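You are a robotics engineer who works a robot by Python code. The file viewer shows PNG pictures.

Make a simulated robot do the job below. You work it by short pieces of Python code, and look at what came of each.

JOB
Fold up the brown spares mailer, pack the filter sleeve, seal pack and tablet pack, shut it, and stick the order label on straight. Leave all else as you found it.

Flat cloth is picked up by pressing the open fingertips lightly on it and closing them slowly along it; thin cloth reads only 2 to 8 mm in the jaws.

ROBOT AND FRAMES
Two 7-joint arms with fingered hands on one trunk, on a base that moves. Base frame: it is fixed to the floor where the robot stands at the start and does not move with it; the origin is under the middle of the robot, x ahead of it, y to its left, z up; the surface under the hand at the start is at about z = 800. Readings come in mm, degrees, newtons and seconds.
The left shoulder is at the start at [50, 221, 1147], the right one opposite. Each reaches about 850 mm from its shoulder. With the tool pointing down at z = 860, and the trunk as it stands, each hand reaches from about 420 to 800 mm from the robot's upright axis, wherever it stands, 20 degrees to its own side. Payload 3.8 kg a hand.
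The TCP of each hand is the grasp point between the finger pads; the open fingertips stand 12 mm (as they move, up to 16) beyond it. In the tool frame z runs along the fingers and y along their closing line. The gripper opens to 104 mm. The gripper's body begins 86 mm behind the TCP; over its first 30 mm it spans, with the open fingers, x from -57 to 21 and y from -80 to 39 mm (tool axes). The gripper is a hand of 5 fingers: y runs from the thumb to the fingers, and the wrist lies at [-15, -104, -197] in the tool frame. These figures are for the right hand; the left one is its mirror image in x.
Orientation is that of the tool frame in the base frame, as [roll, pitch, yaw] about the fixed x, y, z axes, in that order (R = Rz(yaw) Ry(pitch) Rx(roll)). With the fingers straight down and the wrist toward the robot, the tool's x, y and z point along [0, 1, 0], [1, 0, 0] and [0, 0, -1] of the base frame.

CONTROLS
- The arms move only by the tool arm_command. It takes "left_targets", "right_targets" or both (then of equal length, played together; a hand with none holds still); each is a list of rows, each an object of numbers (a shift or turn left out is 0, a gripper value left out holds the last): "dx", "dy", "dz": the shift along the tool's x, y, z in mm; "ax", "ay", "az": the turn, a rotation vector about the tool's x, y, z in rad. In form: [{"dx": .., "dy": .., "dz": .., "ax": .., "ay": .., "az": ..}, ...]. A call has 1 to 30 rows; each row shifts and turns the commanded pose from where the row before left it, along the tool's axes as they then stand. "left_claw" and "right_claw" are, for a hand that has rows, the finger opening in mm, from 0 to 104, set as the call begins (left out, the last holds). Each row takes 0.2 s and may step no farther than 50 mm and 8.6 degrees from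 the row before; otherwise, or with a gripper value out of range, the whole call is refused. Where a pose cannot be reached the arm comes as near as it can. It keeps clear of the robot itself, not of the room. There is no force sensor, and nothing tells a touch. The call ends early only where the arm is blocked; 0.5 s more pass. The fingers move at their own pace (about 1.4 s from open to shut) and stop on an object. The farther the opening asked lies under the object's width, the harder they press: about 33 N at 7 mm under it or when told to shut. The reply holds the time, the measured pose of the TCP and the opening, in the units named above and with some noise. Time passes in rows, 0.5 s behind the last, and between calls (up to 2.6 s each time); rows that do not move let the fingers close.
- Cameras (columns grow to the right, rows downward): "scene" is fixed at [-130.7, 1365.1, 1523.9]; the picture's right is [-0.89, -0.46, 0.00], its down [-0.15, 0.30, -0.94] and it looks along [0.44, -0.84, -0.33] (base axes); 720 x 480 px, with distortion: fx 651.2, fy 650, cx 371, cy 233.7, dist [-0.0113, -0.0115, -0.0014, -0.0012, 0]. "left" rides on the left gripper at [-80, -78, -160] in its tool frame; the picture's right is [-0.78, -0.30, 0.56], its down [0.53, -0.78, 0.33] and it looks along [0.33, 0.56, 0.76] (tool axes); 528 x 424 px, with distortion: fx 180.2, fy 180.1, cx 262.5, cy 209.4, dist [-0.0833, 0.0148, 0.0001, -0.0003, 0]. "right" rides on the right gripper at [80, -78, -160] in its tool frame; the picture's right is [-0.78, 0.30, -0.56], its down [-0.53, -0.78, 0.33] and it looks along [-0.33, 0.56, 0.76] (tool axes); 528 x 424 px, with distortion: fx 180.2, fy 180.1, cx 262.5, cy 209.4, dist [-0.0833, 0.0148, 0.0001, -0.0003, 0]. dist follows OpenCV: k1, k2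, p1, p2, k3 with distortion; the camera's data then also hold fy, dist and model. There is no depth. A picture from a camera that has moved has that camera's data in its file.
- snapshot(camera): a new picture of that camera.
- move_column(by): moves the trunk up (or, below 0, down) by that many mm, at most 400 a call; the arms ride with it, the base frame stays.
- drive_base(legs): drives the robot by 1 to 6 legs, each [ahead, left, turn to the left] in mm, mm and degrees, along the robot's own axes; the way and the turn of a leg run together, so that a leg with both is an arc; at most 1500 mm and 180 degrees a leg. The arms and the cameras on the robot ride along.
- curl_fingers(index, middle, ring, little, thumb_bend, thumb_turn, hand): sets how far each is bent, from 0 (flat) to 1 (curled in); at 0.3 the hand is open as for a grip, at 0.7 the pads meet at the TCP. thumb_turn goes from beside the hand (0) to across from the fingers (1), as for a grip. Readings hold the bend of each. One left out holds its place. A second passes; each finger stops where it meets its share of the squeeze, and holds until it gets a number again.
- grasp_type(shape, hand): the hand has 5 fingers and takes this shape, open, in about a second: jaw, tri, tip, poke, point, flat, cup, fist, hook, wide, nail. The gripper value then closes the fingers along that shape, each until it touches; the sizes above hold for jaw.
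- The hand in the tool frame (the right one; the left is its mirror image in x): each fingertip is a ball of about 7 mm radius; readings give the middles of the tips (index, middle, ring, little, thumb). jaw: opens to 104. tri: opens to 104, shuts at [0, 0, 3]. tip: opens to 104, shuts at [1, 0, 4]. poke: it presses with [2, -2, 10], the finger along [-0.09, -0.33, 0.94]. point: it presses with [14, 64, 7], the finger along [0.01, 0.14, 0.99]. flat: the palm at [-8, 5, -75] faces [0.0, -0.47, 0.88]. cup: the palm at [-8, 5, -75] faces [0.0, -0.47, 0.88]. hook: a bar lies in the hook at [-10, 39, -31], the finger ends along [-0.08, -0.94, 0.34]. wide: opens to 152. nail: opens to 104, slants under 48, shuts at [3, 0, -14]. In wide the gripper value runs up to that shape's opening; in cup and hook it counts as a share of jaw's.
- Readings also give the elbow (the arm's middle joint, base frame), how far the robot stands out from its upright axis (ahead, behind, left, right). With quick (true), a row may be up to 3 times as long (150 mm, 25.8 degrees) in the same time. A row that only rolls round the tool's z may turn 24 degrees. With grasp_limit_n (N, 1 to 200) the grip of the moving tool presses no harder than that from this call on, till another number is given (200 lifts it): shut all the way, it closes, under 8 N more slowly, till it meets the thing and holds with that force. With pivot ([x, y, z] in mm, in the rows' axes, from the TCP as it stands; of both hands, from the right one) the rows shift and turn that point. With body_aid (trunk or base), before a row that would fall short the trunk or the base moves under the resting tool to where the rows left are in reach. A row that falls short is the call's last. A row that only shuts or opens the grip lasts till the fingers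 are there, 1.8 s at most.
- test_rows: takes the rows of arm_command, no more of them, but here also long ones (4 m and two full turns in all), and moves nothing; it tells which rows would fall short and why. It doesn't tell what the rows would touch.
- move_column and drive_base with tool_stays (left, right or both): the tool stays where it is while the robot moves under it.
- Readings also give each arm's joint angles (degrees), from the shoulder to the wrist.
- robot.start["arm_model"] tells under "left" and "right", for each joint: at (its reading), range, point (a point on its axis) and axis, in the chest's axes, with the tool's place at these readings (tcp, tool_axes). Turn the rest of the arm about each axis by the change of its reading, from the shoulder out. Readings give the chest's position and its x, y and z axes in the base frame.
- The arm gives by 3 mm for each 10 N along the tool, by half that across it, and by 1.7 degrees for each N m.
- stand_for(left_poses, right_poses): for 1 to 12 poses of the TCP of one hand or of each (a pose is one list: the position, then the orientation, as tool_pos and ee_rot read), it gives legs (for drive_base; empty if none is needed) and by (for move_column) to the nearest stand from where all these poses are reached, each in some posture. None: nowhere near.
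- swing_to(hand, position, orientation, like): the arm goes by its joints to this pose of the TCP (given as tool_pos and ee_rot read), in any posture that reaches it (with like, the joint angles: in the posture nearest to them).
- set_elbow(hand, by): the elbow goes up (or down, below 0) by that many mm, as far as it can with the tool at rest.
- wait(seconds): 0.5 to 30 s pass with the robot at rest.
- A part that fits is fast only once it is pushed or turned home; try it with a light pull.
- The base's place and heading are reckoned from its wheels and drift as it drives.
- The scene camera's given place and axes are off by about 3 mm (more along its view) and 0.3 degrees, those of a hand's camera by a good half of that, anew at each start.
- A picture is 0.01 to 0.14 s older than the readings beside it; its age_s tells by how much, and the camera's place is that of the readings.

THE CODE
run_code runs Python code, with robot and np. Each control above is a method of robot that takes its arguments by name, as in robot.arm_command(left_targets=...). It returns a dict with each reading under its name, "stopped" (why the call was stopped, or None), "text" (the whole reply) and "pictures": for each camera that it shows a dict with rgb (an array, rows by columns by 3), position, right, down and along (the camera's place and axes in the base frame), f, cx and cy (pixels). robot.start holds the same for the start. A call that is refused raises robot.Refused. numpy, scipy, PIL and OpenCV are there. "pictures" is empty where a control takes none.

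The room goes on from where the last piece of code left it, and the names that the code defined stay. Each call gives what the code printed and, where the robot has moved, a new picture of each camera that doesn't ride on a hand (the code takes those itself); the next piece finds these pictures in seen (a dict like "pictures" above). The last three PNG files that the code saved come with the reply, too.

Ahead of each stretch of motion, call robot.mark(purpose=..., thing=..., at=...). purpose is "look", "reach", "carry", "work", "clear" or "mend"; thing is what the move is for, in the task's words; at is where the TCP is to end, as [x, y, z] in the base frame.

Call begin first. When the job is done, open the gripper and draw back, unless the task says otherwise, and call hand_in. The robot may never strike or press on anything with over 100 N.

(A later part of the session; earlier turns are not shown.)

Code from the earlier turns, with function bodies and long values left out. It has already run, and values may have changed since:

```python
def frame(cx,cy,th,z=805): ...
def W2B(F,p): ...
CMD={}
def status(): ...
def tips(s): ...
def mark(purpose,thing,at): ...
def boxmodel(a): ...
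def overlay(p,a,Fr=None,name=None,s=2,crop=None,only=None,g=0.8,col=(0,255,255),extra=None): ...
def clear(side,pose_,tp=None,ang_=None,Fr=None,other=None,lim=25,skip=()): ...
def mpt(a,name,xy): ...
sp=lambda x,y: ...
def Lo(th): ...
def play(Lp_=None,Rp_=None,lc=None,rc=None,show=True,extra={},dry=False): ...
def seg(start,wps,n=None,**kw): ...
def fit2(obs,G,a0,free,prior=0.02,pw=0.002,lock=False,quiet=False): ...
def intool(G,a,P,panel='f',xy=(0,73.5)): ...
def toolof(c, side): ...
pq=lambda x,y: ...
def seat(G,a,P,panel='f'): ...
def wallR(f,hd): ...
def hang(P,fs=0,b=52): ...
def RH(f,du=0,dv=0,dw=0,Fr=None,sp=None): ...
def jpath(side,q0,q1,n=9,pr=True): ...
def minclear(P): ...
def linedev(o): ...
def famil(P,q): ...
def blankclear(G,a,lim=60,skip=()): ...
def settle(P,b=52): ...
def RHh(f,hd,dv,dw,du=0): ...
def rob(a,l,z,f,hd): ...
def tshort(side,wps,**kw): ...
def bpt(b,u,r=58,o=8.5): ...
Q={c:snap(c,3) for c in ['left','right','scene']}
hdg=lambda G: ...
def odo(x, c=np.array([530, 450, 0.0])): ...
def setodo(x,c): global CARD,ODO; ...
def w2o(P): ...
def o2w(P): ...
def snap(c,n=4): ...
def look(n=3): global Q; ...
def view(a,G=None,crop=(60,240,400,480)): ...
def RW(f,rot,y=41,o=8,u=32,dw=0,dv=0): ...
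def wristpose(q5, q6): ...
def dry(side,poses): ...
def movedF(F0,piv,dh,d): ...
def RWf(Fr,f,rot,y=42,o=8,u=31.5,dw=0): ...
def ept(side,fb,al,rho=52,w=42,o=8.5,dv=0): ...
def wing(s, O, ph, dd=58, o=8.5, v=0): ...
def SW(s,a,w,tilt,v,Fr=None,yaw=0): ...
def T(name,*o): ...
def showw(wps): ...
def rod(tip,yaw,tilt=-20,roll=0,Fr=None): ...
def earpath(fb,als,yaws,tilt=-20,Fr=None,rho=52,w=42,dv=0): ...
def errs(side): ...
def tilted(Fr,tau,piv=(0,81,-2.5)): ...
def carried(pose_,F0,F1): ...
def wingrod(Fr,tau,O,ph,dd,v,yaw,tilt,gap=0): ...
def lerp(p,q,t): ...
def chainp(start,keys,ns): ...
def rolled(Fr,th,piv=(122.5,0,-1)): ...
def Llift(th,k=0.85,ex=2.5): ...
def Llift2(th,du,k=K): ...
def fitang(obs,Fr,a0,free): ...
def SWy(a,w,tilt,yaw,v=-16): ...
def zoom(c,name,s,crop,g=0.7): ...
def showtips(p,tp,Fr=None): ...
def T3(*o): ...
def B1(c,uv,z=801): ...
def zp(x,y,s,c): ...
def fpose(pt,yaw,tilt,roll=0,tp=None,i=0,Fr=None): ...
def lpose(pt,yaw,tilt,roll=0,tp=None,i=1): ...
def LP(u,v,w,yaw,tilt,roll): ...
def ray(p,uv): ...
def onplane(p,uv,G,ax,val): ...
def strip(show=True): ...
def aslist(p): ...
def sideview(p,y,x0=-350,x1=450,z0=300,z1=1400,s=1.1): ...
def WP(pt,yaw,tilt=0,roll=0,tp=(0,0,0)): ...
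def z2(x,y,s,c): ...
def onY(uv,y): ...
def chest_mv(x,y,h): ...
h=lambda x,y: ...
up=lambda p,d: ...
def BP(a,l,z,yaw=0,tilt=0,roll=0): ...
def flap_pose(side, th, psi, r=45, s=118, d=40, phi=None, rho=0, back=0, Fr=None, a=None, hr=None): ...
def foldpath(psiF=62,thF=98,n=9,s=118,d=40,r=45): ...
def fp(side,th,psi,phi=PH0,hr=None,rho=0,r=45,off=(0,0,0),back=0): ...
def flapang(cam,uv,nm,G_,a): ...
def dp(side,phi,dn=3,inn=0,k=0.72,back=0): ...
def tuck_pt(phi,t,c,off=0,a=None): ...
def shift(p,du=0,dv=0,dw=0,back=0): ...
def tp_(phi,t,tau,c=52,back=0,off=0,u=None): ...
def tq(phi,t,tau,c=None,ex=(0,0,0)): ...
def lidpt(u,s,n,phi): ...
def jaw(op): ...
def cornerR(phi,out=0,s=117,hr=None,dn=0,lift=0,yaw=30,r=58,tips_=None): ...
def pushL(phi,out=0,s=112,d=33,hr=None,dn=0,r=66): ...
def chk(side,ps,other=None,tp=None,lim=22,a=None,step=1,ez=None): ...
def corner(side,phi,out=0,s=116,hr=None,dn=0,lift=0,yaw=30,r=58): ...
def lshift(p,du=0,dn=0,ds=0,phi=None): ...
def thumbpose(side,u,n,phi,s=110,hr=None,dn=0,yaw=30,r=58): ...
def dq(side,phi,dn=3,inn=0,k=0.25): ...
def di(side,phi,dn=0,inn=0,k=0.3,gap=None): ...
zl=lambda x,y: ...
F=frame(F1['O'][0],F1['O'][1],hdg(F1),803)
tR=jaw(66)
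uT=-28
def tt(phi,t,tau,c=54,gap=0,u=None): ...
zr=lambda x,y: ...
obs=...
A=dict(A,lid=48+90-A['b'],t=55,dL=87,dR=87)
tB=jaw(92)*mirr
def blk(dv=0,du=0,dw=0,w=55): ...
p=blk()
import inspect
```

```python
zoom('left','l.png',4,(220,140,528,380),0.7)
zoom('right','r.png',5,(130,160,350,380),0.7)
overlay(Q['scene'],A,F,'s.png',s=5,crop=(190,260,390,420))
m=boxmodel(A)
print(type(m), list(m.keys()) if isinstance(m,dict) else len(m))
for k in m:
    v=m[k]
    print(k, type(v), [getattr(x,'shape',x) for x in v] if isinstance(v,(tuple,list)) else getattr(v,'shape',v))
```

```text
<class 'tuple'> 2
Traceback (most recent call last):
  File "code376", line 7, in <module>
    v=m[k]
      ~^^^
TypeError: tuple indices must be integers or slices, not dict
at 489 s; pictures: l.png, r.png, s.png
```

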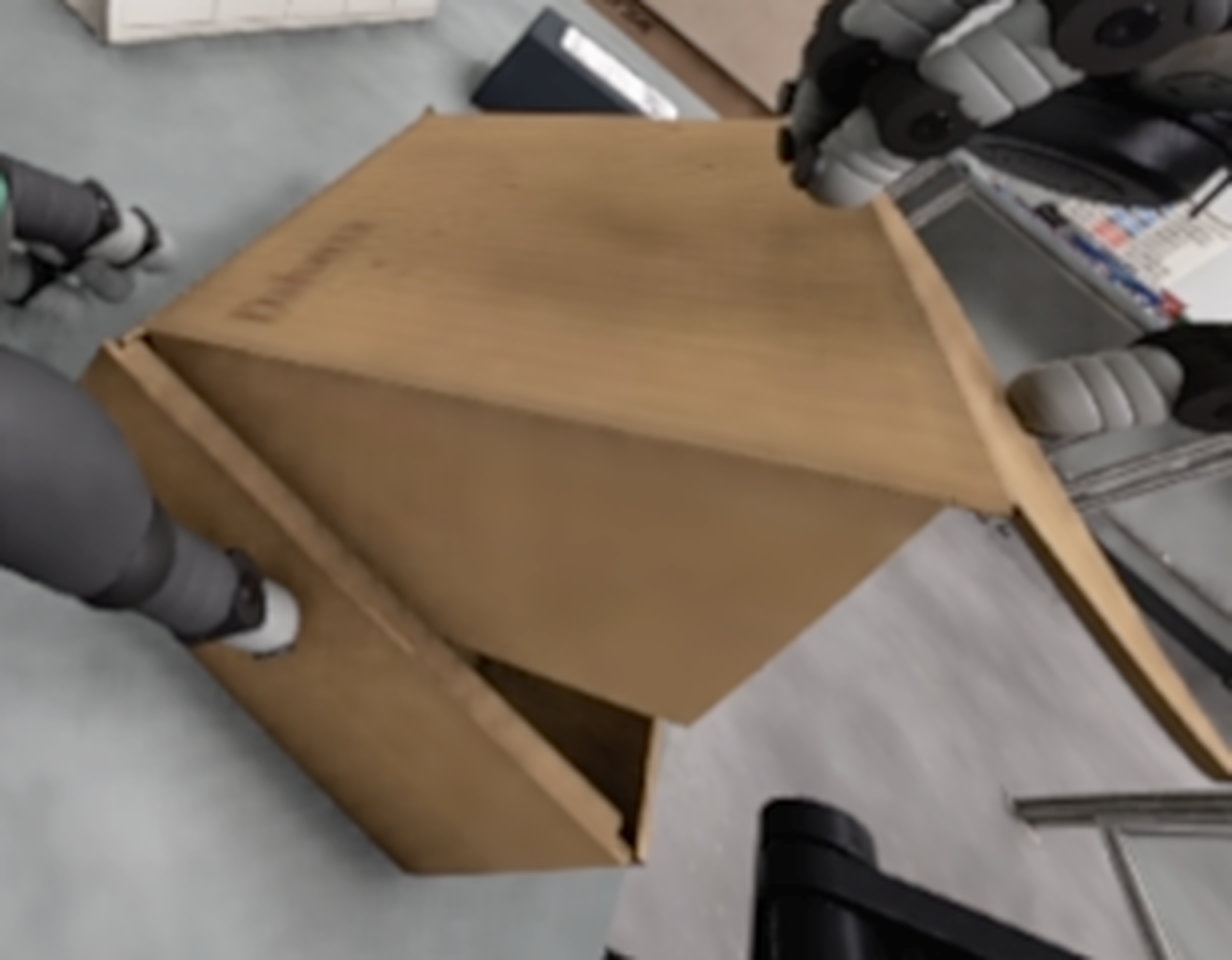

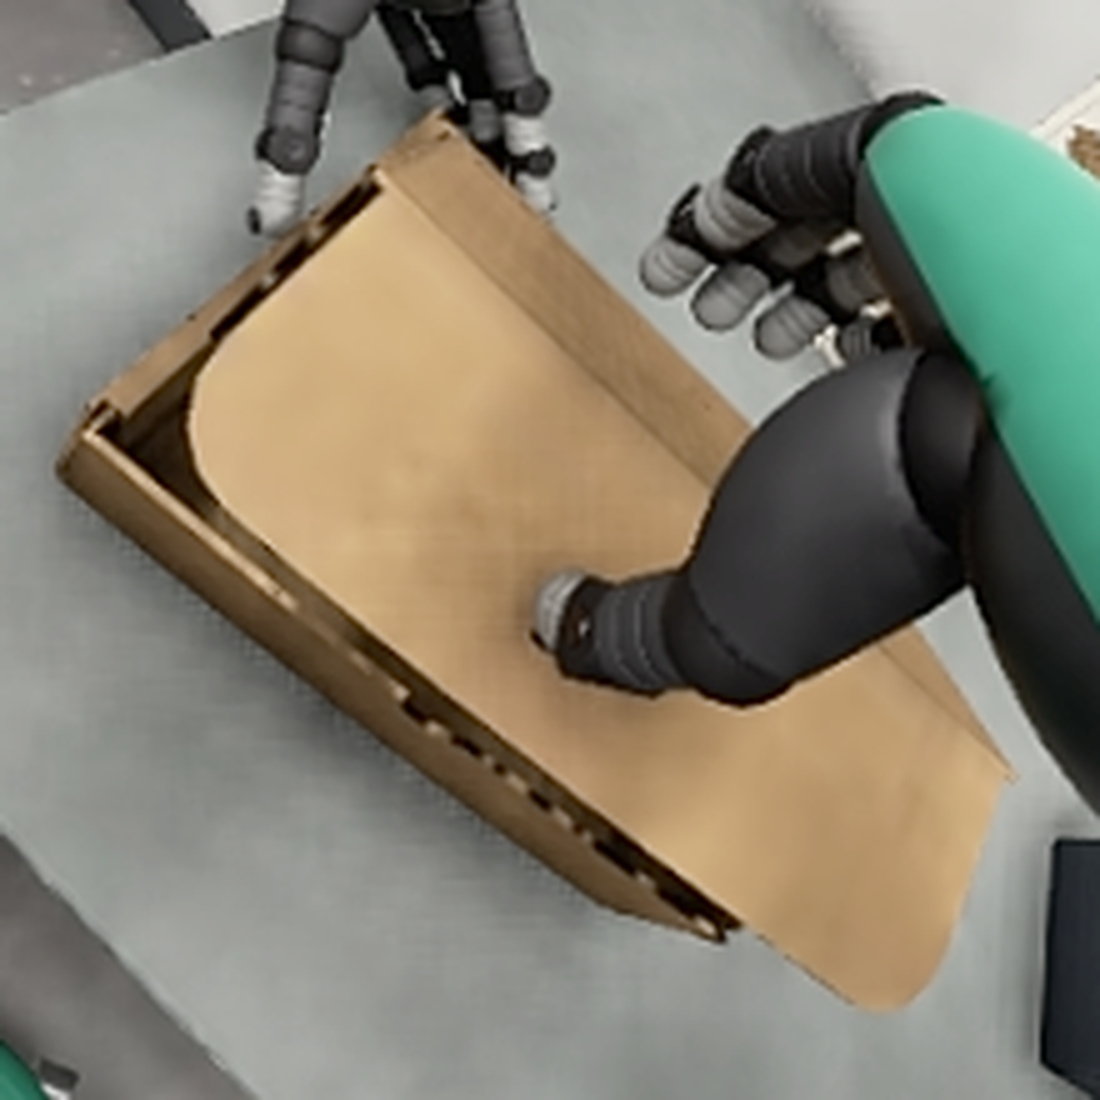

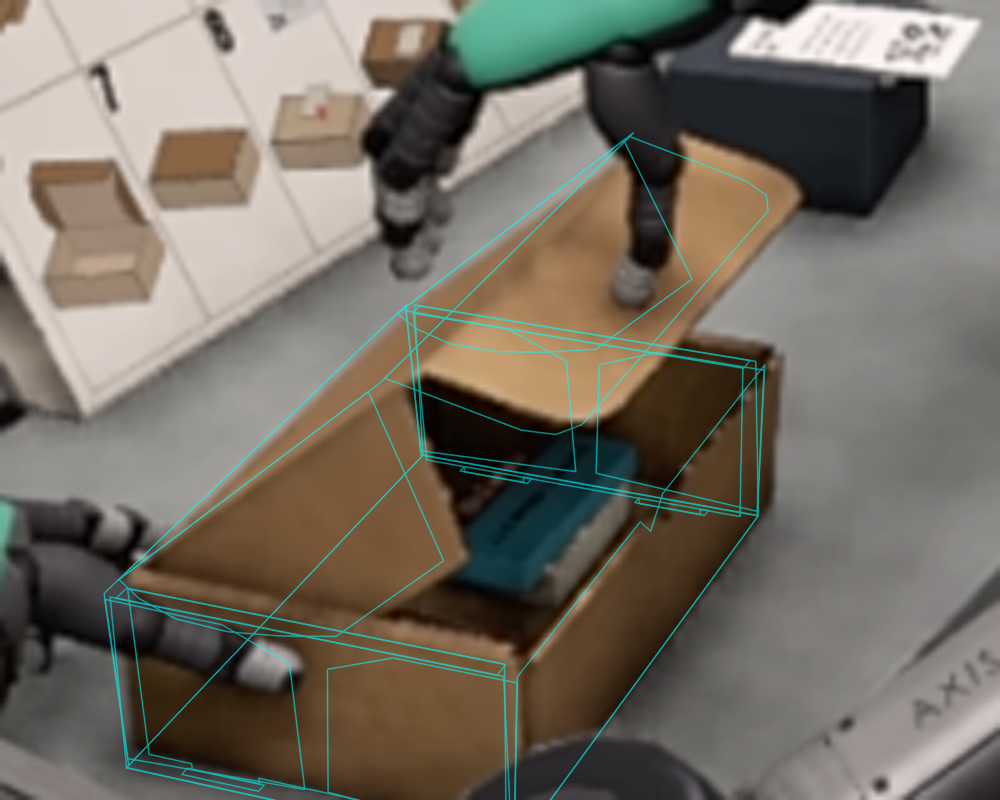

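```python
m=boxmodel(A)
for d in m:
    print(type(d), list(d.keys()))
for k in ['base','b','f','lid','t','sL','dL']:
    for d in m:
        if k in d: print(k, np.round(np.array(d[k]),1).tolist() if not isinstance(d[k],tuple) else [np.round(x,2).tolist() for x in d[k]])
print(mpt(A,'lid',(0,0)),mpt(A,'lid',(111,152)),mpt(A,'lid',(-111,0)))
print(mpt(A,'t',(0,0)),mpt(A,'t',(107,68)))
print(mpt(A,'f',(0,0)),mpt(A,'f',(120,70)))
print(mpt(A,'b',(0,0)),mpt(A,'b',(120,70)))
try: print(obs)
except Exception as e: print(e)
```

```text
179],
        [180, 178, 179],
        [180, 178, 178],
        ...,
        [160, 159, 163],
        [159, 158, 162],
        [159, 158, 162]],

       [[181, 179, 179],
        [181, 179, 178],
        [181, 179, 178],
        ...,
        [160, 158, 162],
        [159, 158, 162],
        [160, 158, 162]],

       [[181, 179, 178],
        [181, 179, 178],
        [181, 178, 178],
        ...,
        [159, 158, 162],
        [159, 158, 162],
        [159, 158, 162]],

       ...,

       [[  4,   4,   4],
        [  4,   5,   4],
        [  2,   3,   3],
        ...,
        [106, 100, 102],
        [107, 101, 102],
        [108, 102, 103]],

       [[  3,   3,   4],
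        [  4,   4,   4],
        [  3,   4,   4],
        ...,
        [106, 100, 101],
        [105, 100, 101],
        [106, 100, 102]],

       [[  4,   3,   4],
        [  3,   3,   3],
        [  3,   4,   4],
        ...,
        [106, 100, 102],
        [105,  99, 101],
        [106, 101, 102]]], shape=(424, 528, 3), dtype=uint8)}, (398.75, 155.75), 't', (92, 68)), ({'position': array([ 370.3,  537.3, 1172.8]), 'right': array([ 0.6, -0.6,  0.6]), 'down': array([-0.5, -0.8, -0.3]), 'along': array([ 0.6, -0.1, -0.8]), 'f': 180.2, 'cx': 262.5, 'cy': 209.4, 'fy': 180.1, 'dist': array([-0.1,  0. ,  0. , -0. ,  0. ]), 'model': 'radial', 'age_s': 0.019, 'rgb': array([[[108, 105, 105],
        [109, 105, 105],
        [106, 103, 102],
        ...,
        [205, 205, 200],
        [206, 206, 201],
        [206, 207, 202]],

       [[107, 105, 103],
        [108, 105, 104],
        [103, 100,  98],
        ...,
        [205, 204, 199],
        [206, 206, 200],
        [205, 206, 200]],

       [[107, 105, 102],
        [107, 105, 103],
        [105, 102, 101],
        ...,
        [204, 205, 199],
        [205, 205, 200],
        [206, 206, 200]],

       ...,

       [[  3,   3,   3],
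        [  4,   4,   3],
        [  4,   4,   4],
        ...,
        [  2,   2,   2],
        [  2,   2,   2],
        [  1,   2,   2]],

       [[  3,   3,   2],
        [  4,   4,   4],
        [  5,   5,   4],
        ...,
        [  2,   2,   2],
        [  1,   2,   2],
        [  2,   2,   2]],

       [[  4,   4,   4],
        [  4,   4,   4],
        [  5,   5,   4],
        ...,
        [  2,   2,   2],
        [  2,   2,   2],
        [  1,   1,   1]]], shape=(424, 528, 3), dtype=uint8)}, (148.83333333333331, 245.5), 'f', (-120, 73.5)), ({'position': array([ 370.3,  537.3, 1172.8]), 'right': array([ 0.6, -0.6,  0.6]), 'down': array([-0.5, -0.8, -0.3]), 'along': array([ 0.6, -0.1, -0.8]), 'f': 180.2, 'cx': 262.5, 'cy': 209.4, 'fy': 180.1, 'dist': array([-0.1,  0. ,  0. , -0. ,  0. ]), 'model': 'radial', 'age_s': 0.019, 'rgb': array([[[108, 105, 105],
        [109, 105, 105],
        [106, 103, 102],
        ...,
        [205, 205, 200],
        [206, 206, 201],
        [206, 207, 202]],

       [[107, 105, 103],
        [108, 105, 104],
        [103, 100,  98],
        ...,
        [205, 204, 199],
        [206, 206, 200],
        [205, 206, 200]],

       [[107, 105, 102],
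        [107, 105, 103],
        [105, 102, 101],
        ...,
        [204, 205, 199],
        [205, 205, 200],
        [206, 206, 200]],

       ...,

       [[  3,   3,   3],
        [  4,   4,   3],
        [  4,   4,   4],
        ...,
        [  2,   2,   2],
        [  2,   2,   2],
        [  1,   2,   2]],

       [[  3,   3,   2],
        [  4,   4,   4],
        [  5,   5,   4],
        ...,
        [  2,   2,   2],
        [  1,   2,   2],
        [  2,   2,   2]],

       [[  4,   4,   4],
        [  4,   4,   4],
        [  5,   5,   4],
        ...,
        [  2,   2,   2],
        [  2,   2,   2],
        [  1,   1,   1]]], shape=(424, 528, 3), dtype=uint8)}, (196.16666666666666, 201.16666666666669), 'lid', (-111, 152)), ({'position': array([ 370.3,  537.3, 1172.8]), 'right': array([ 0.6, -0.6,  0.6]), 'down': array([-0.5, -0.8, -0.3]), 'along': array([ 0.6, -0.1, -0.8]), 'f': 180.2, 'cx': 262.5, 'cy': 209.4, 'fy': 180.1, 'dist': array([-0.1,  0. ,  0. , -0. ,  0. ]), 'model': 'radial', 'age_s': 0.019, 'rgb': array([[[108, 105, 105],
        [109, 105, 105],
        [106, 103, 102],
        ...,
        [205, 205, 200],
        [206, 206, 201],
        [206, 207, 202]],

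       [[107, 105, 103],
        [108, 105, 104],
        [103, 100,  98],
        ...,
        [205, 204, 199],
        [206, 206, 200],
        [205, 206, 200]],

       [[107, 105, 102],
        [107, 105, 103],
        [105, 102, 101],
        ...,
        [204, 205, 199],
        [205, 205, 200],
        [206, 206, 200]],

       ...,

       [[  3,   3,   3],
        [  4,   4,   3],
        [  4,   4,   4],
        ...,
        [  2,   2,   2],
        [  2,   2,   2],
        [  1,   2,   2]],

       [[  3,   3,   2],
        [  4,   4,   4],
        [  5,   5,   4],
        ...,
        [  2,   2,   2],
        [  1,   2,   2],
        [  2,   2,   2]],

       [[  4,   4,   4],
        [  4,   4,   4],
        [  5,   5,   4],
        ...,
        [  2,   2,   2],
        [  2,   2,   2],
        [  1,   1,   1]]], shape=(424, 528, 3), dtype=uint8)}, (316.8333333333333, 312.83333333333337), 'lid', (111, 152)), ({'position': array([ 370.3,  537.3, 1172.8]), 'right': array([ 0.6, -0.6,  0.6]), 'down': array([-0.5, -0.8, -0.3]), 'along': array([ 0.6, -0.1, -0.8]), 'f': 180.2, 'cx': 262.5, 'cy': 209.4, 'fy': 180.1, 'dist': array([-0.1,  0. ,  0. , -0. ,  0. ]), 'model': 'radial', 'age_s': 0.019, 'rgb': array([[[108, 105, 105],
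        [109, 105, 105],
        [106, 103, 102],
        ...,
        [205, 205, 200],
        [206, 206, 201],
        [206, 207, 202]],

       [[107, 105, 103],
        [108, 105, 104],
        [103, 100,  98],
        ...,
        [205, 204, 199],
        [206, 206, 200],
        [205, 206, 200]],

       [[107, 105, 102],
        [107, 105, 103],
        [105, 102, 101],
        ...,
        [204, 205, 199],
        [205, 205, 200],
        [206, 206, 200]],

       ...,

       [[  3,   3,   3],
        [  4,   4,   3],
        [  4,   4,   4],
        ...,
        [  2,   2,   2],
        [  2,   2,   2],
        [  1,   2,   2]],

       [[  3,   3,   2],
        [  4,   4,   4],
        [  5,   5,   4],
        ...,
        [  2,   2,   2],
        [  1,   2,   2],
        [  2,   2,   2]],

       [[  4,   4,   4],
        [  4,   4,   4],
        [  5,   5,   4],
        ...,
        [  2,   2,   2],
        [  2,   2,   2],
        [  1,   1,   1]]], shape=(424, 528, 3), dtype=uint8)}, (292.83333333333337, 357.16666666666663), 't', (92, 68)), ({'position': array([ 370.3,  537.3, 1172.8]), 'right': array([ 0.6, -0.6,  0.6]), 'down': array([-0.5, -0.8, -0.3]), 'along': array([ 0.6, -0.1, -0.8]), 'f': 180.2, 'cx': 262.5, 'cy': 209.4, 'fy': 180.1, 'dist': array([-0.1,  0. ,  0. , -0. ,  0. ]), 'model': 'radial', 'age_s': 0.019, 'rgb': array([[[108, 105, 105],
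        [109, 105, 105],
        [106, 103, 102],
        ...,
        [205, 205, 200],
        [206, 206, 201],
        [206, 207, 202]],

       [[107, 105, 103],
        [108, 105, 104],
        [103, 100,  98],
        ...,
        [205, 204, 199],
        [206, 206, 200],
        [205, 206, 200]],

       [[107, 105, 102],
        [107, 105, 103],
        [105, 102, 101],
        ...,
        [204, 205, 199],
        [205, 205, 200],
        [206, 206, 200]],

       ...,

       [[  3,   3,   3],
        [  4,   4,   3],
        [  4,   4,   4],
        ...,
        [  2,   2,   2],
        [  2,   2,   2],
        [  1,   2,   2]],

       [[  3,   3,   2],
        [  4,   4,   4],
        [  5,   5,   4],
        ...,
        [  2,   2,   2],
        [  1,   2,   2],
        [  2,   2,   2]],

       [[  4,   4,   4],
        [  4,   4,   4],
        [  5,   5,   4],
        ...,
        [  2,   2,   2],
        [  2,   2,   2],
        [  1,   1,   1]]], shape=(424, 528, 3), dtype=uint8)}, (219.5, 181.16666666666666), 'b', (-120, 73.5))]
at 489 s; pictures: none, as the robot has not moved
```

```python
print([(np.round(o[1],1).tolist(),o[2],o[3]) for o in obs])
m=boxmodel(A)
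for d in m:
    print(type(d), list(d.keys()))
for k in ['base','b','f','lid','t','sL','dL']:
    d=m[0]
    if k in d:
        try: print(k, np.round(np.array(d[k]),1).tolist())
        except Exception as e: print(k,'err')
print(mpt(A,'lid',(0,0)),mpt(A,'lid',(111,152)),mpt(A,'lid',(-111,0)))
print(mpt(A,'t',(0,0)),mpt(A,'t',(107,68)))
print(mpt(A,'f',(0,0)),mpt(A,'f',(120,70)))
print(mpt(A,'b',(0,0)),mpt(A,'b',(120,70)))
```

```text
[([330.0, 323.2], 'f', (-120, 73.5)), ([317.0, 359.0], 'base', (-123, -80, -1.5)), ([290.0, 202.0], 'lid', (-111, 152)), ([308.8, 277.0], 'dL', (126, 63)), ([351.0, 154.2], 'lid', (111, 152)), ([217.5, 290.8], 'base', (-123, 80, -1.5)), ([398.8, 155.8], 't', (92, 68)), ([148.8, 245.5], 'f', (-120, 73.5)), ([196.2, 201.2], 'lid', (-111, 152)), ([316.8, 312.8], 'lid', (111, 152)), ([292.8, 357.2], 't', (92, 68)), ([219.5, 181.2], 'b', (-120, 73.5))]
<class 'dict'> ['base', 'f', 'fL', 'fR', 'b', 'bL', 'bR', 'lid', 't', 'dL', 'dR', 'sL', 'rL', 'iL', 'slotL0', 'slotL1', 'sR', 'rR', 'iR', 'slotR0', 'slotR1']
<class 'dict'> ['f', 'fL', 'fR', 'b', 'bL', 'bR', 'lid', 't', 'dL', 'dR', 'sL', 'rL', 'iL', 'sR', 'rR', 'iR']
base [[-121.5, -78.5, 0.0], [121.5, -78.5, 0.0], [121.5, 78.5, 0.0], [-121.5, 78.5, 0.0]]
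b [[-120.0, 78.5, 0.0], [120.0, 78.5, 0.0], [120.0, 82.0, 73.4], [11.0, 82.0, 73.4], [0.0, 82.0, 73.4], [-11.0, 82.0, 73.4], [-120.0, 82.0, 73.4]]
f [[-120.0, -78.5, 0.0], [120.0, -78.5, 0.0], [120.0, -83.0, 73.4], [11.0, -83.0, 73.4], [0.0, -82.3, 62.9], [-11.0, -83.0, 73.4], [-120.0, -83.0, 73.4]]
lid [[-111.0, 82.0, 73.4], [111.0, 82.0, 73.4], [111.0, -31.0, 175.1], [-111.0, -31.0, 175.1]]
t [[-107.0, -31.0, 175.1], [107.0, -31.0, 175.1], [106.0, -81.7, 163.4], [101.0, -92.4, 161.0], [90.0, -97.3, 159.8], [-90.0, -97.3, 159.8], [-101.0, -92.4, 161.0], [-106.0, -81.7, 163.4]]
sL [[-121.5, -78.5, 0.0], [-121.5, 78.5, 0.0], [-121.5, 78.5, 73.5], [-121.5, -78.5, 73.5]]
dL [[-111.0, 81.2, 74.1], [-111.5, 73.1, 68.0], [-112.3, 57.8, 63.0], [-113.0, 35.8, 62.5], [-113.7, 14.4, 65.7], [-114.3, -9.2, 70.8], [-114.3, -53.8, 111.0], [-111.0, -26.5, 171.1]]
[ 0.  82.  73.4] [111.  -31.  175.1] [-111.    82.    73.4]
[  0.  -31.  175.1] [107.  -97.3 159.8]
[  0.  -78.5   0. ] [120.  -82.8  69.9]
[ 0.  78.5  0. ] [120.   81.8  69.9]
at 489 s; pictures: none, as the robot has not moved
```

```python
cl=(220,140,528,380); cr=(130,160,350,380); cs=(190,260,390,420)
L_,R_,S_=Q['left'],Q['right'],Q['scene']
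obs=[(L_,z2(640,860,4,cl),'f',(-120,73.5)),(L_,z2(412,873,4,cl),'base',(-123,-80,-1.5)),(L_,z2(1013,512,4,cl),'lid',(-111,152)),
(L_,z2(690,725,4,cl),'dL',(126,63)),(L_,z2(878,195,4,cl),'lid',(111,152)),(L_,z2(430,110,4,cl),'b',(120,73.5)),(L_,z2(138,331,4,cl),'b',(-120,73.5)),(L_,h(1052,666),'t',(-92,68)),
(R_,z2(85,432,5,cr),'f',(-120,73.5)),(R_,z2(722,940,5,cr),'f',(120,73.5)),(R_,z2(58,470,5,cr),'base',(-123,-80,-1.5)),(R_,z2(375,168,5,cr),'lid',(-111,152)),
(R_,z2(1017,778,5,cr),'lid',(111,152)),(R_,z2(442,110,5,cr),'b',(-120,73.5)),(R_,z2(872,1008,5,cr),'t',(92,68))]
res=fit2(obs,F,A,['lid','t','dL'])
print(type(res), len(res))
F1,A1=res[0],res[1]
print(F1,A1)
res2=fit2(obs,F,A,['lid','t','dL'],lock=True)
```

```text
O [523.3 473.8 805.6] rot [ 0.1 -2.3  0.5] {'lid': 52.1, 't': 51.0, 'dL': 86.6} res [  0.6   1.   -2.5  -0.4  -0.6  -0.4   1.9   0.1 -11.2 -17.7   1.9  -2.4  -2.5  -0.9   0.1  -0.2  -0.9   0.2   0.8   0.5  -1.2   1.7  -0.6   0.3  -0.6  -0.8
   1.7  -0.2  -1.1   2.1]
<class 'tuple'> 2
{'O': array([523.3, 473.8, 805.6]), 'R': array([[ 0.2,  1. , -0. ],
       [-1. ,  0.2, -0. ],
       [ 0. ,  0. ,  1. ]])} {'b': 87.3, 'lid': 52.14397077077488, 'dL': 86.56718181157505, 'dR': 87, 't': 50.97617026321129, 'f': 86.5, 'fL': 90, 'sL': 90, 'sR': 90, 'bL': 90, 'bR': 90, 'rL': 180, 'fR': 90, 'rR': 180}
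O [521.1 473.4 803.2] rot [ 0.  -1.1  0.3] {'lid': 52.4, 't': 49.9, 'dL': 86.7} res [  0.5   1.4  -1.6   1.1  -6.3  -1.2  -0.   -0.  -13.  -16.8   0.9  -0.4  -3.5   1.2   0.1  -1.3  -1.3   0.3   0.1   1.2  -2.4   2.5  -0.3   0.7  -2.   -0.9
   1.    1.   -1.1   2. ]
at 489 s; pictures: none, as the robot has not moved
```

```python
ob=[o for i,o in enumerate(obs) if i!=4]
F1,A1=fit2(ob,F,A,['lid','t','dL'])
F2,A2=fit2(ob,F,A,['lid','t','dL'],lock=True)
print(hdg(F1),hdg(F2))
F3,A3=fit2(ob,F,A,['lid','t','dL','b'],lock=True)
overlay(L_,A1,F1,'l.png',s=4,crop=cl)
overlay(R_,A1,F1,'r.png',s=5,crop=cr)
overlay(S_,A1,F1,'s.png',s=5,crop=cs)
print(tips('left')); print(tips('right'))
```

```text
O [523.6 474.2 805.3] rot [ 0.2 -2.3  0.7] {'lid': 52.1, 't': 50.8, 'dL': 86.6} res [ 0.6  1.  -2.4 -0.3 -0.7 -0.4  1.9  0.1  1.3 -2.5 -2.9 -0.5  0.1 -0.7 -0.9  0.3  0.9 -0.1 -1.3  1.8 -0.6  0.4 -0.7 -1.4  1.5 -0.4 -0.8  1.5]
O [521.5 473.8 803.1] rot [ 0.1 -1.   0.5] {'lid': 52.4, 't': 49.7, 'dL': 86.6} res [ 0.7  1.3 -1.4  1.1 -6.4 -1.4 -0.  -0.   0.3 -0.6 -3.9  1.5  0.1 -2.  -1.1  0.4  0.4  0.5 -2.4  2.6 -0.2  0.6 -1.9 -1.7  0.7  0.8 -0.6  1.2]
11.537607262031209 11.326638528886374
O [522.3 474.  803.1] rot [ 0.  -0.4  0.5] {'lid': 49.1, 't': 51.7, 'dL': 87.8, 'b': 90.5} res [ 0.3 -0.1 -1.5  0.7 -3.3 -0.9  3.2  0.1  1.   0.6 -2.5  3.6  0.1 -1.   0.  -0.9  1.  -0.5 -2.   1.9 -0.4  0.7 -1.6 -0.9 -0.1  1.6 -1.3  2. ]
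[[ -75.3   96.    56.8]
 [ -82.8   99.3   41.7]
 [ -91.4  105.7   30. ]
 [-111.4  117.7   24.9]
 [-135.8    7.1   54.2]]
[[-50.   -9.4 181.2]
 [-33.1  -4.4 181.8]
 [-17.   -1.2 187.2]
 [ -4.3   2.7 199.4]
 [-25.3 -84.3 171.2]]
at 489 s; pictures: l.png, r.png, s.png
```

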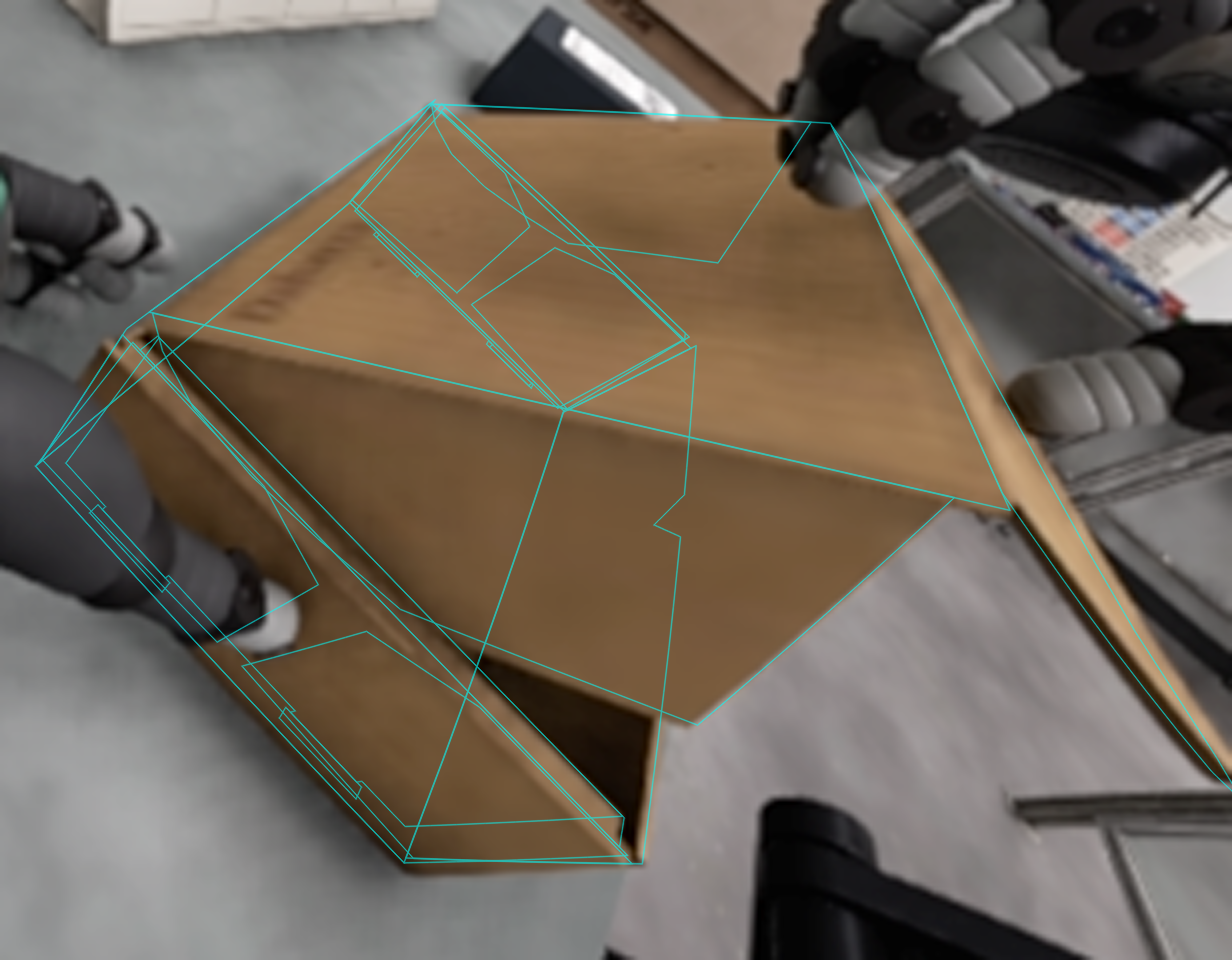

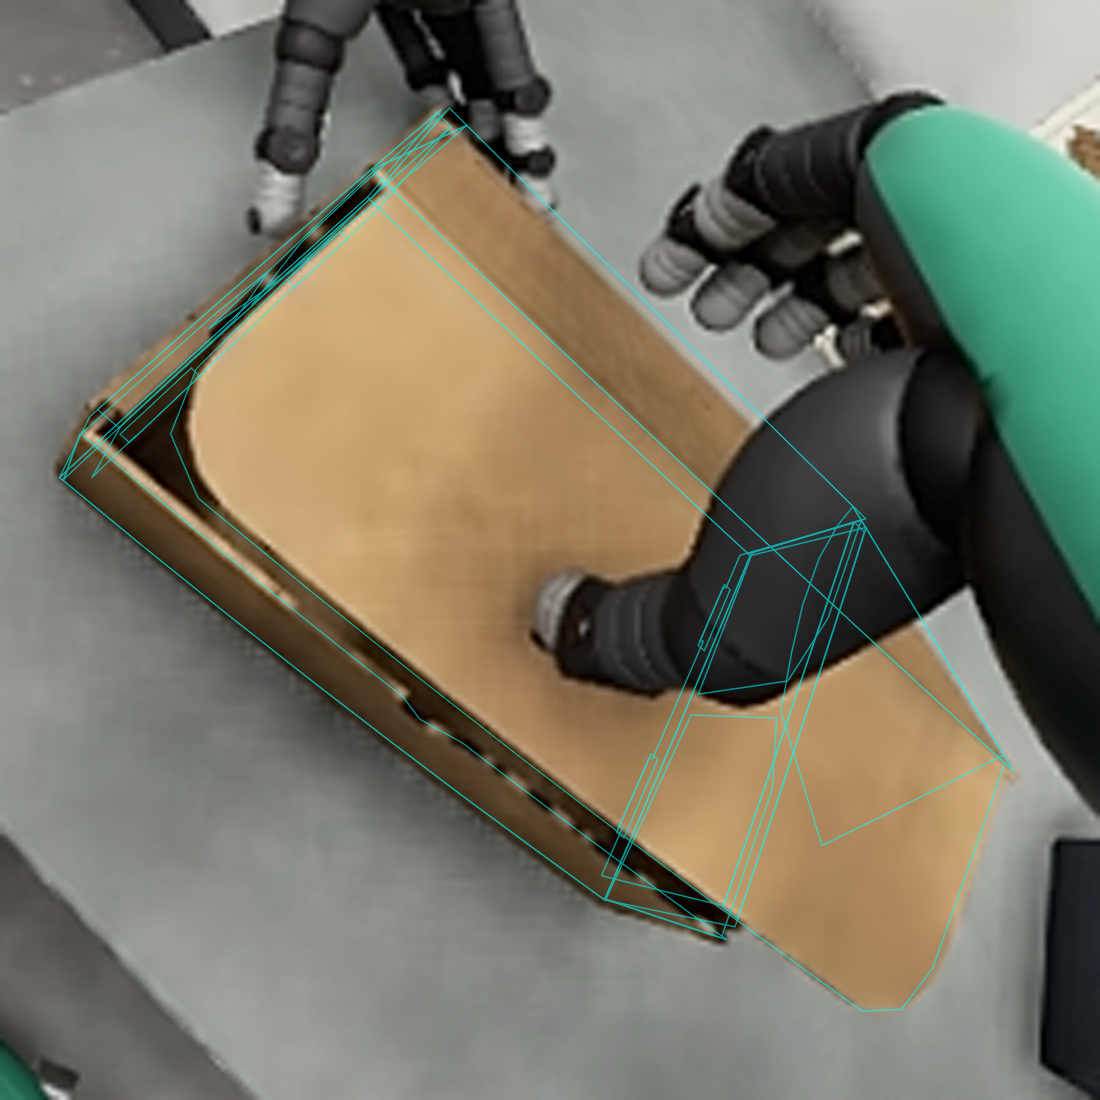

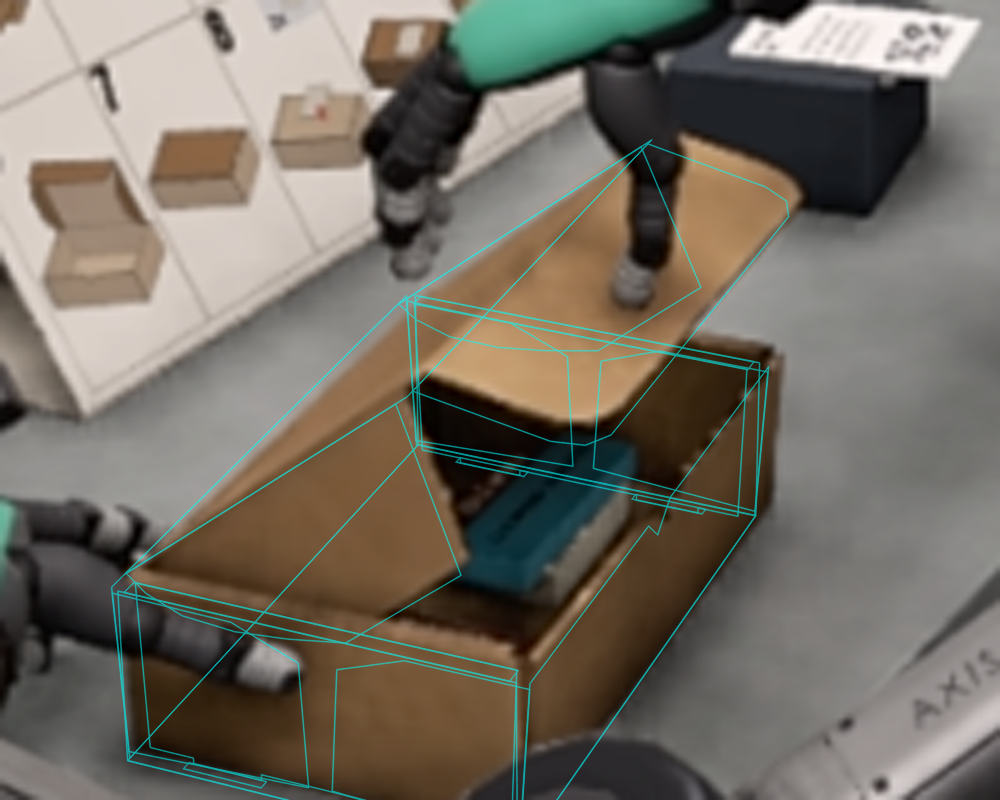

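```python
F=frame(522.3,474.0,11.3,803); A=dict(A3); 
H0=np.array([0,78.0,73.5])
tp=tips('right'); th=tp[4]
phi=A['lid']+A['b']-90; t=A['t']
cr_=tuck_pt(phi,t,0,0); d=tuck_pt(phi,t,1,0)-cr_; n=tuck_pt(phi,t,0,1)-cr_
print(phi,t,cr_,d,n,'c',(th-cr_)@d,'off',(th-cr_)@n, th)
print('cmd thumb',W2B(CMD['right'][0]+CMD['right'][1]@tR[4]))
p=tt(phi,t,8,46); print('tt thumb',W2B(p[0]+p[1]@tR[4]), uT)
print(tips('left'))
for dv in (6,0,-2):
    p=blk(dv); print(dv,[np.round(W2B(p[0]+p[1]@x),1) for x in tB[[0,1,4]]])
print(np.round(W2B(CMD['left'][0]),1), np.round(W2B(blk(6)[0]),1))
```

```text
49.5552603468017 51.71575832933745 [  0.  -37.8 172.1] [ 0.  -1.  -0.2] [ 0.  -0.2  1. ] c 43.83403422410999 off 7.778519919218386 [-25.1 -82.3 171.2]
Traceback (most recent call last):
  File "code381", line 7, in <module>
    print('cmd thumb',W2B(CMD['right'][0]+CMD['right'][1]@tR[4]))
                      ~~~^^^^^^^^^^^^^^^^^^^^^^^^^^^^^^^^^^^^^^^
TypeError: W2B() missing 1 required positional argument: 'p'
at 489 s; pictures: none, as the robot has not moved
```

```python
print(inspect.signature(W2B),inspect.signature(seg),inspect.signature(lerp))
def tb(p,x): return np.round(W2B(F,p[0]+p[1]@np.array(x)),1)
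print('cmd thumb',tb(CMD['right'],tR[4]))
p=tt(phi,t,8,44); print('tt thumb',tb(p,tR[4]), uT)
print(tips('left'))
for dv in (6,0,-2):
    p=blk(dv); print(dv,[tb(p,x) for x in tB[[0,1,4]]])
print([tb(CMD['left'],x) for x in tB[[0,1,4]]])
print(tR, tB)
```

```text
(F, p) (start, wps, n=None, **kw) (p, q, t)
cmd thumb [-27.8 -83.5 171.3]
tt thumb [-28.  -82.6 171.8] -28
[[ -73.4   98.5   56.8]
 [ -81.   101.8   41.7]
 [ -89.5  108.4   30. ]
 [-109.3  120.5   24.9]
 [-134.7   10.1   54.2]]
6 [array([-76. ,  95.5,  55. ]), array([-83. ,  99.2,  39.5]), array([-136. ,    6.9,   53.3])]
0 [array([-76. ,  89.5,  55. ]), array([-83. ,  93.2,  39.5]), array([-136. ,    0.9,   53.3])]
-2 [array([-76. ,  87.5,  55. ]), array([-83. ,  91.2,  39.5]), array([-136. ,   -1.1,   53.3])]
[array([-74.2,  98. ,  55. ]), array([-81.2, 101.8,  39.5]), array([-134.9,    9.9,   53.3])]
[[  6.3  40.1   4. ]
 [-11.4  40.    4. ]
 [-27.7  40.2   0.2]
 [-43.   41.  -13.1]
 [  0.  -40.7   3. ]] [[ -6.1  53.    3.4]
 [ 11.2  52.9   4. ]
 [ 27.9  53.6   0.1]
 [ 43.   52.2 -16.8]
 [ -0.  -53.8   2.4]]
at 489 s; pictures: none, as the robot has not moved
```

```python
keys=[(49.5,51.7,8,44),(50,63,13,44),(50,75,18,45),(51.5,85,23.5,45),(53,95,29,46),(55,102,33,46),(57,108,37,46),(60.5,108,39.5,46),(64,108,42,46),(69,103,44,46)]
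P_=[tt(*k) for k in keys]
for k,p in zip(keys,P_):
    a=dict(A); a['b']=90; a['lid']=k[0]; a['t']=k[1]
    print(k,[tb(p,x) for x in tR[[0,3,4]]], 'tip',np.round(tuck_pt(k[0],k[1],68,0),1), clear('right',p,tR,a,F))
print(dry('right',P_))
```

```text
(49.5, 51.7, 8, 44) [array([-53.7,  -6.2, 181.7]), array([ -6.1,   4.2, 200.4]), array([-28. , -82.5, 172. ])] tip [   0.  -104.4  159. ] lid:index 19,middle 22 | t:thumb 0,index 24
(50, 63, 13, 44) [array([-53.7,  -7.2, 178.1]), array([ -6.1,   1.5, 197.7]), array([-28. , -82.3, 161.8])] tip [   0.  -101.1  144.6] lid:index 17,middle 20 | t:thumb 0,index 24
(50, 75, 18, 45) [array([-53.7,  -6.8, 175.1]), array([ -6.1,   0.1, 195.4]), array([-28. , -80.3, 152.4])] tip [  0.  -94.2 132.2] lid:index 15,middle 19,ring 24 | t:thumb 0,index 23
(51.5, 85, 23.5, 45) [array([-53.7,  -7.2, 171. ]), array([ -6.1,  -2.3, 191.9]), array([-28. , -78.2, 141.3])] tip [  0.  -87.8 118.8] lid:index 15,middle 19,ring 24 | t:thumb 0
(53, 95, 29, 46) [array([-53.7,  -7.3, 166.8]), array([ -6.1,  -4.4, 188.1]), array([-28. , -75.1, 130.5])] tip [  0.  -79.5 107.3] lid:index 15,middle 19,ring 24 | t:thumb 0
(55, 102, 33, 46) [array([-53.7,  -7.3, 162.7]), array([ -6.1,  -5.9, 184. ]), array([-28. , -72.4, 121.7])] tip [  0.  -73.2  98.1] lid:index 16,middle 20,ring 25 | t:thumb 1
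(57, 108, 37, 46) [array([-53.7,  -7.6, 159.5]), array([ -6.1,  -7.7, 180.9]), array([-28. , -69.7, 114.1])] tip [  0.  -67.2  90.6] lid:index 17,middle 21 | t:thumb 1
(60.5, 108, 39.5, 46) [array([-53.7, -11.9, 153.1]), array([ -6.1, -12.9, 174.5]), array([-28. , -71.9, 105. ])] tip [  0.  -67.9  81.7] f:thumb 25 | lid:index 17,middle 21 | t:thumb 1
(64, 108, 42, 46) [array([-53.7, -15.7, 146.5]), array([ -6.1, -17.6, 167.8]), array([-28. , -73.5,  95.8])] tip [  0.  -68.2  72.8] f:thumb 16 | lid:index 16,middle 20 | t:thumb 1
(69, 103, 44, 46) [array([-53.7, -22.8, 136.3]), array([ -6.1, -25.4, 157.5]), array([-28. , -78.8,  83.6])] tip [  0.  -73.4  60.6] f:thumb 3 | lid:index 14,middle 18,ring 23 | t:thumb 1
every row is in reach
at 489 s; pictures: scene
```

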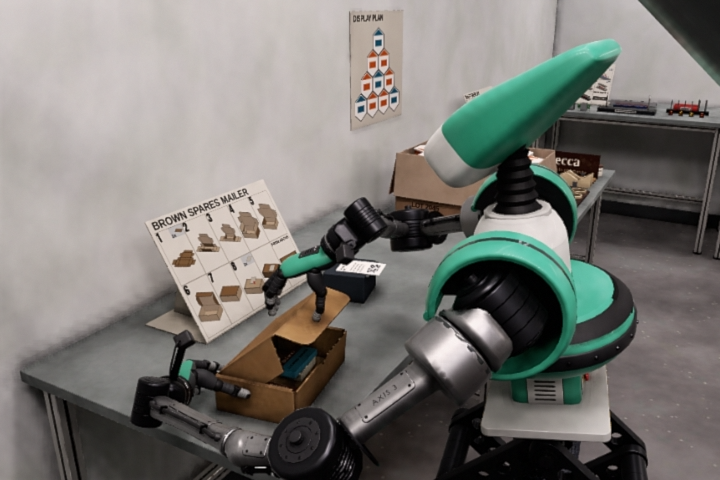

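```python
mark('work','tuck of the mailer lid',P_[3][0])
Rp=seg(CMD['right'],P_[1:4],n=9)
Lp=seg(CMD['left'],[blk(-1)],n=4); Lp=Lp+[Lp[-1]]*(len(Rp)-len(Lp))
print(len(Rp),len(Lp))
r=play(Lp,Rp,show=False)
look(3); status()
a=dict(A); a.update(b=89,lid=52.5,t=85)
overlay(Q['left'],a,F,'l.png',s=4,crop=cl)
overlay(Q['right'],a,F,'r.png',s=2)
zoom('scene','s.png',5,cs)
```

```text
9 9
left box [-108.3   46.5   52.1] err [ 1.  -0.1 -0.8] aerr [-0.3 -0.1  0. ] w 92.3 elbow [190.4, 821.3, 989.8] q [ 55.  38. -54.  70. 123. -61. -10.]
right box [-36.6 -45.  157.4] err [ 1.2 -1.9 -2.4] aerr [-0.3 -0.   0.1] w 67.6 elbow [409.8, 120.7, 1027.5] q [ 71.  32. -77. 136.  11. -99.  72.]
at 491 s; pictures: scene, l.png, r.png, s.png
```

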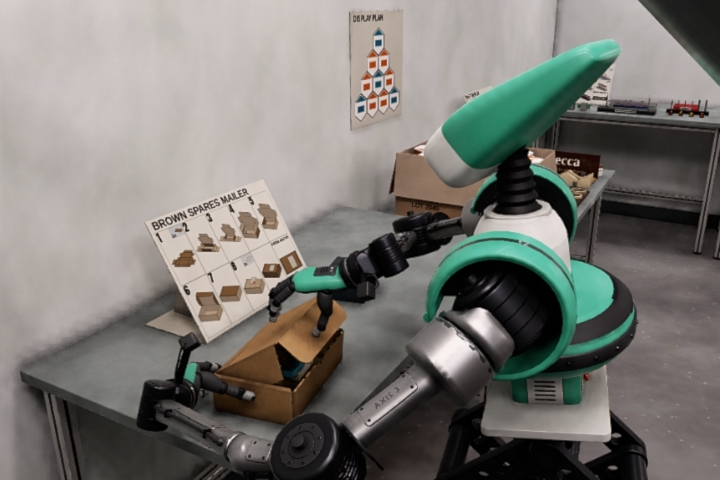

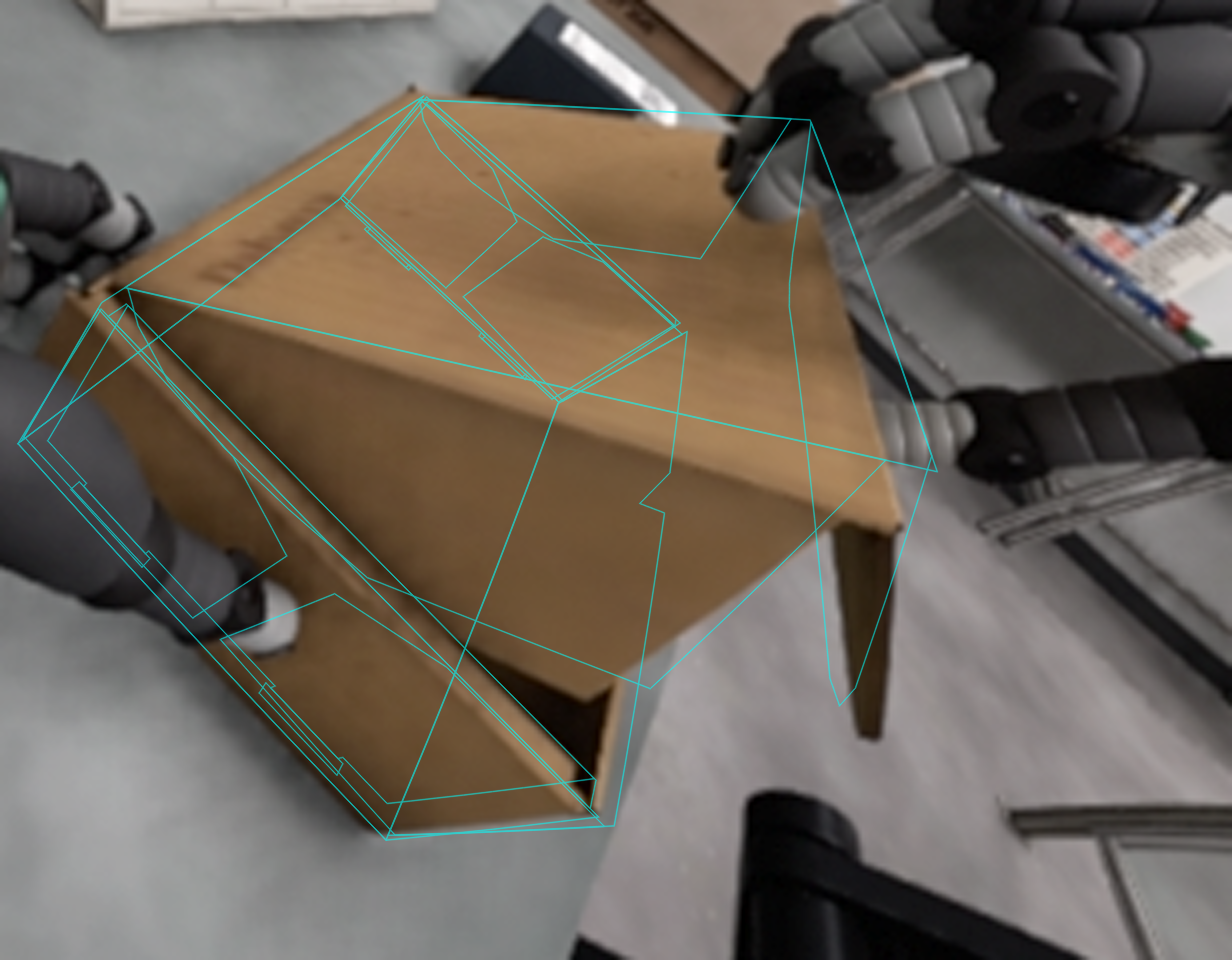

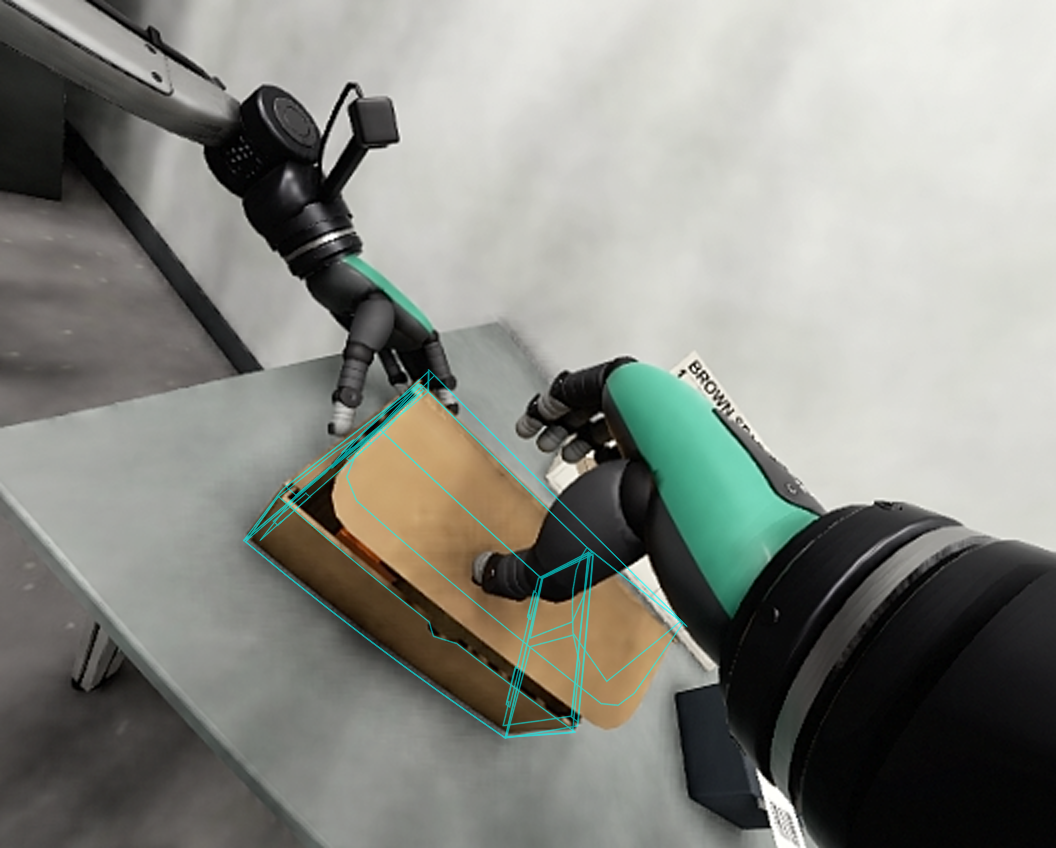

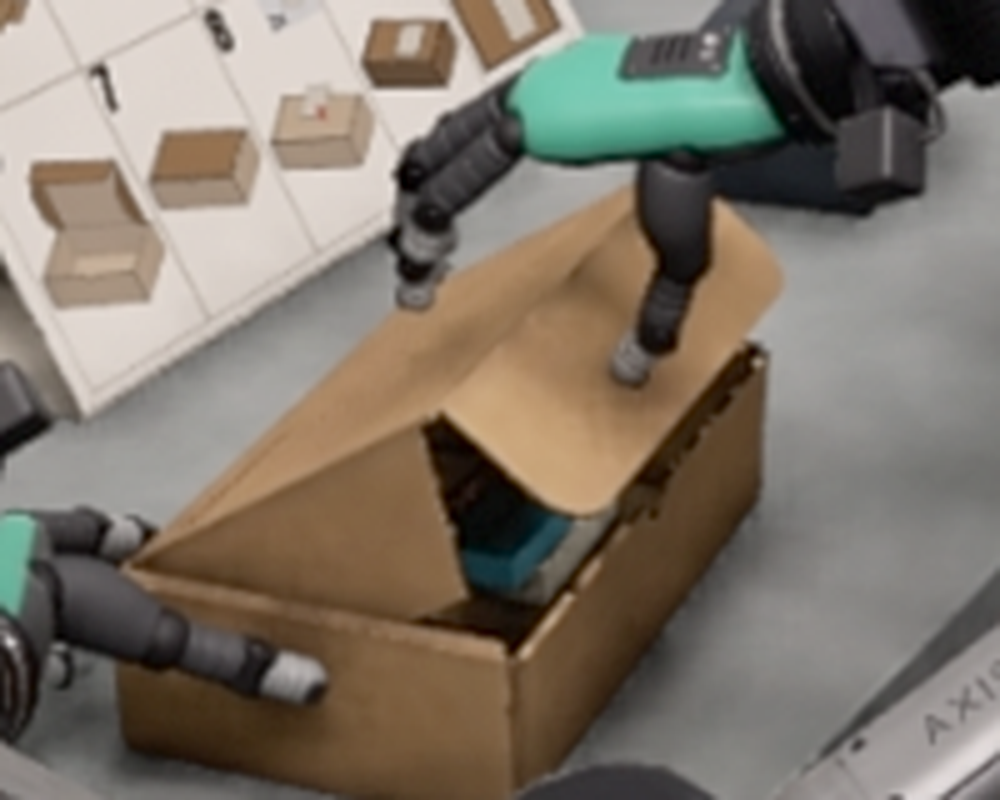

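```python
cr=(110,170,350,390)
zoom('right','r.png',5,cr,0.7)
zoom('left','l.png',4,cl,0.6)
```

```text
at 491 s; pictures: r.png, l.png
```

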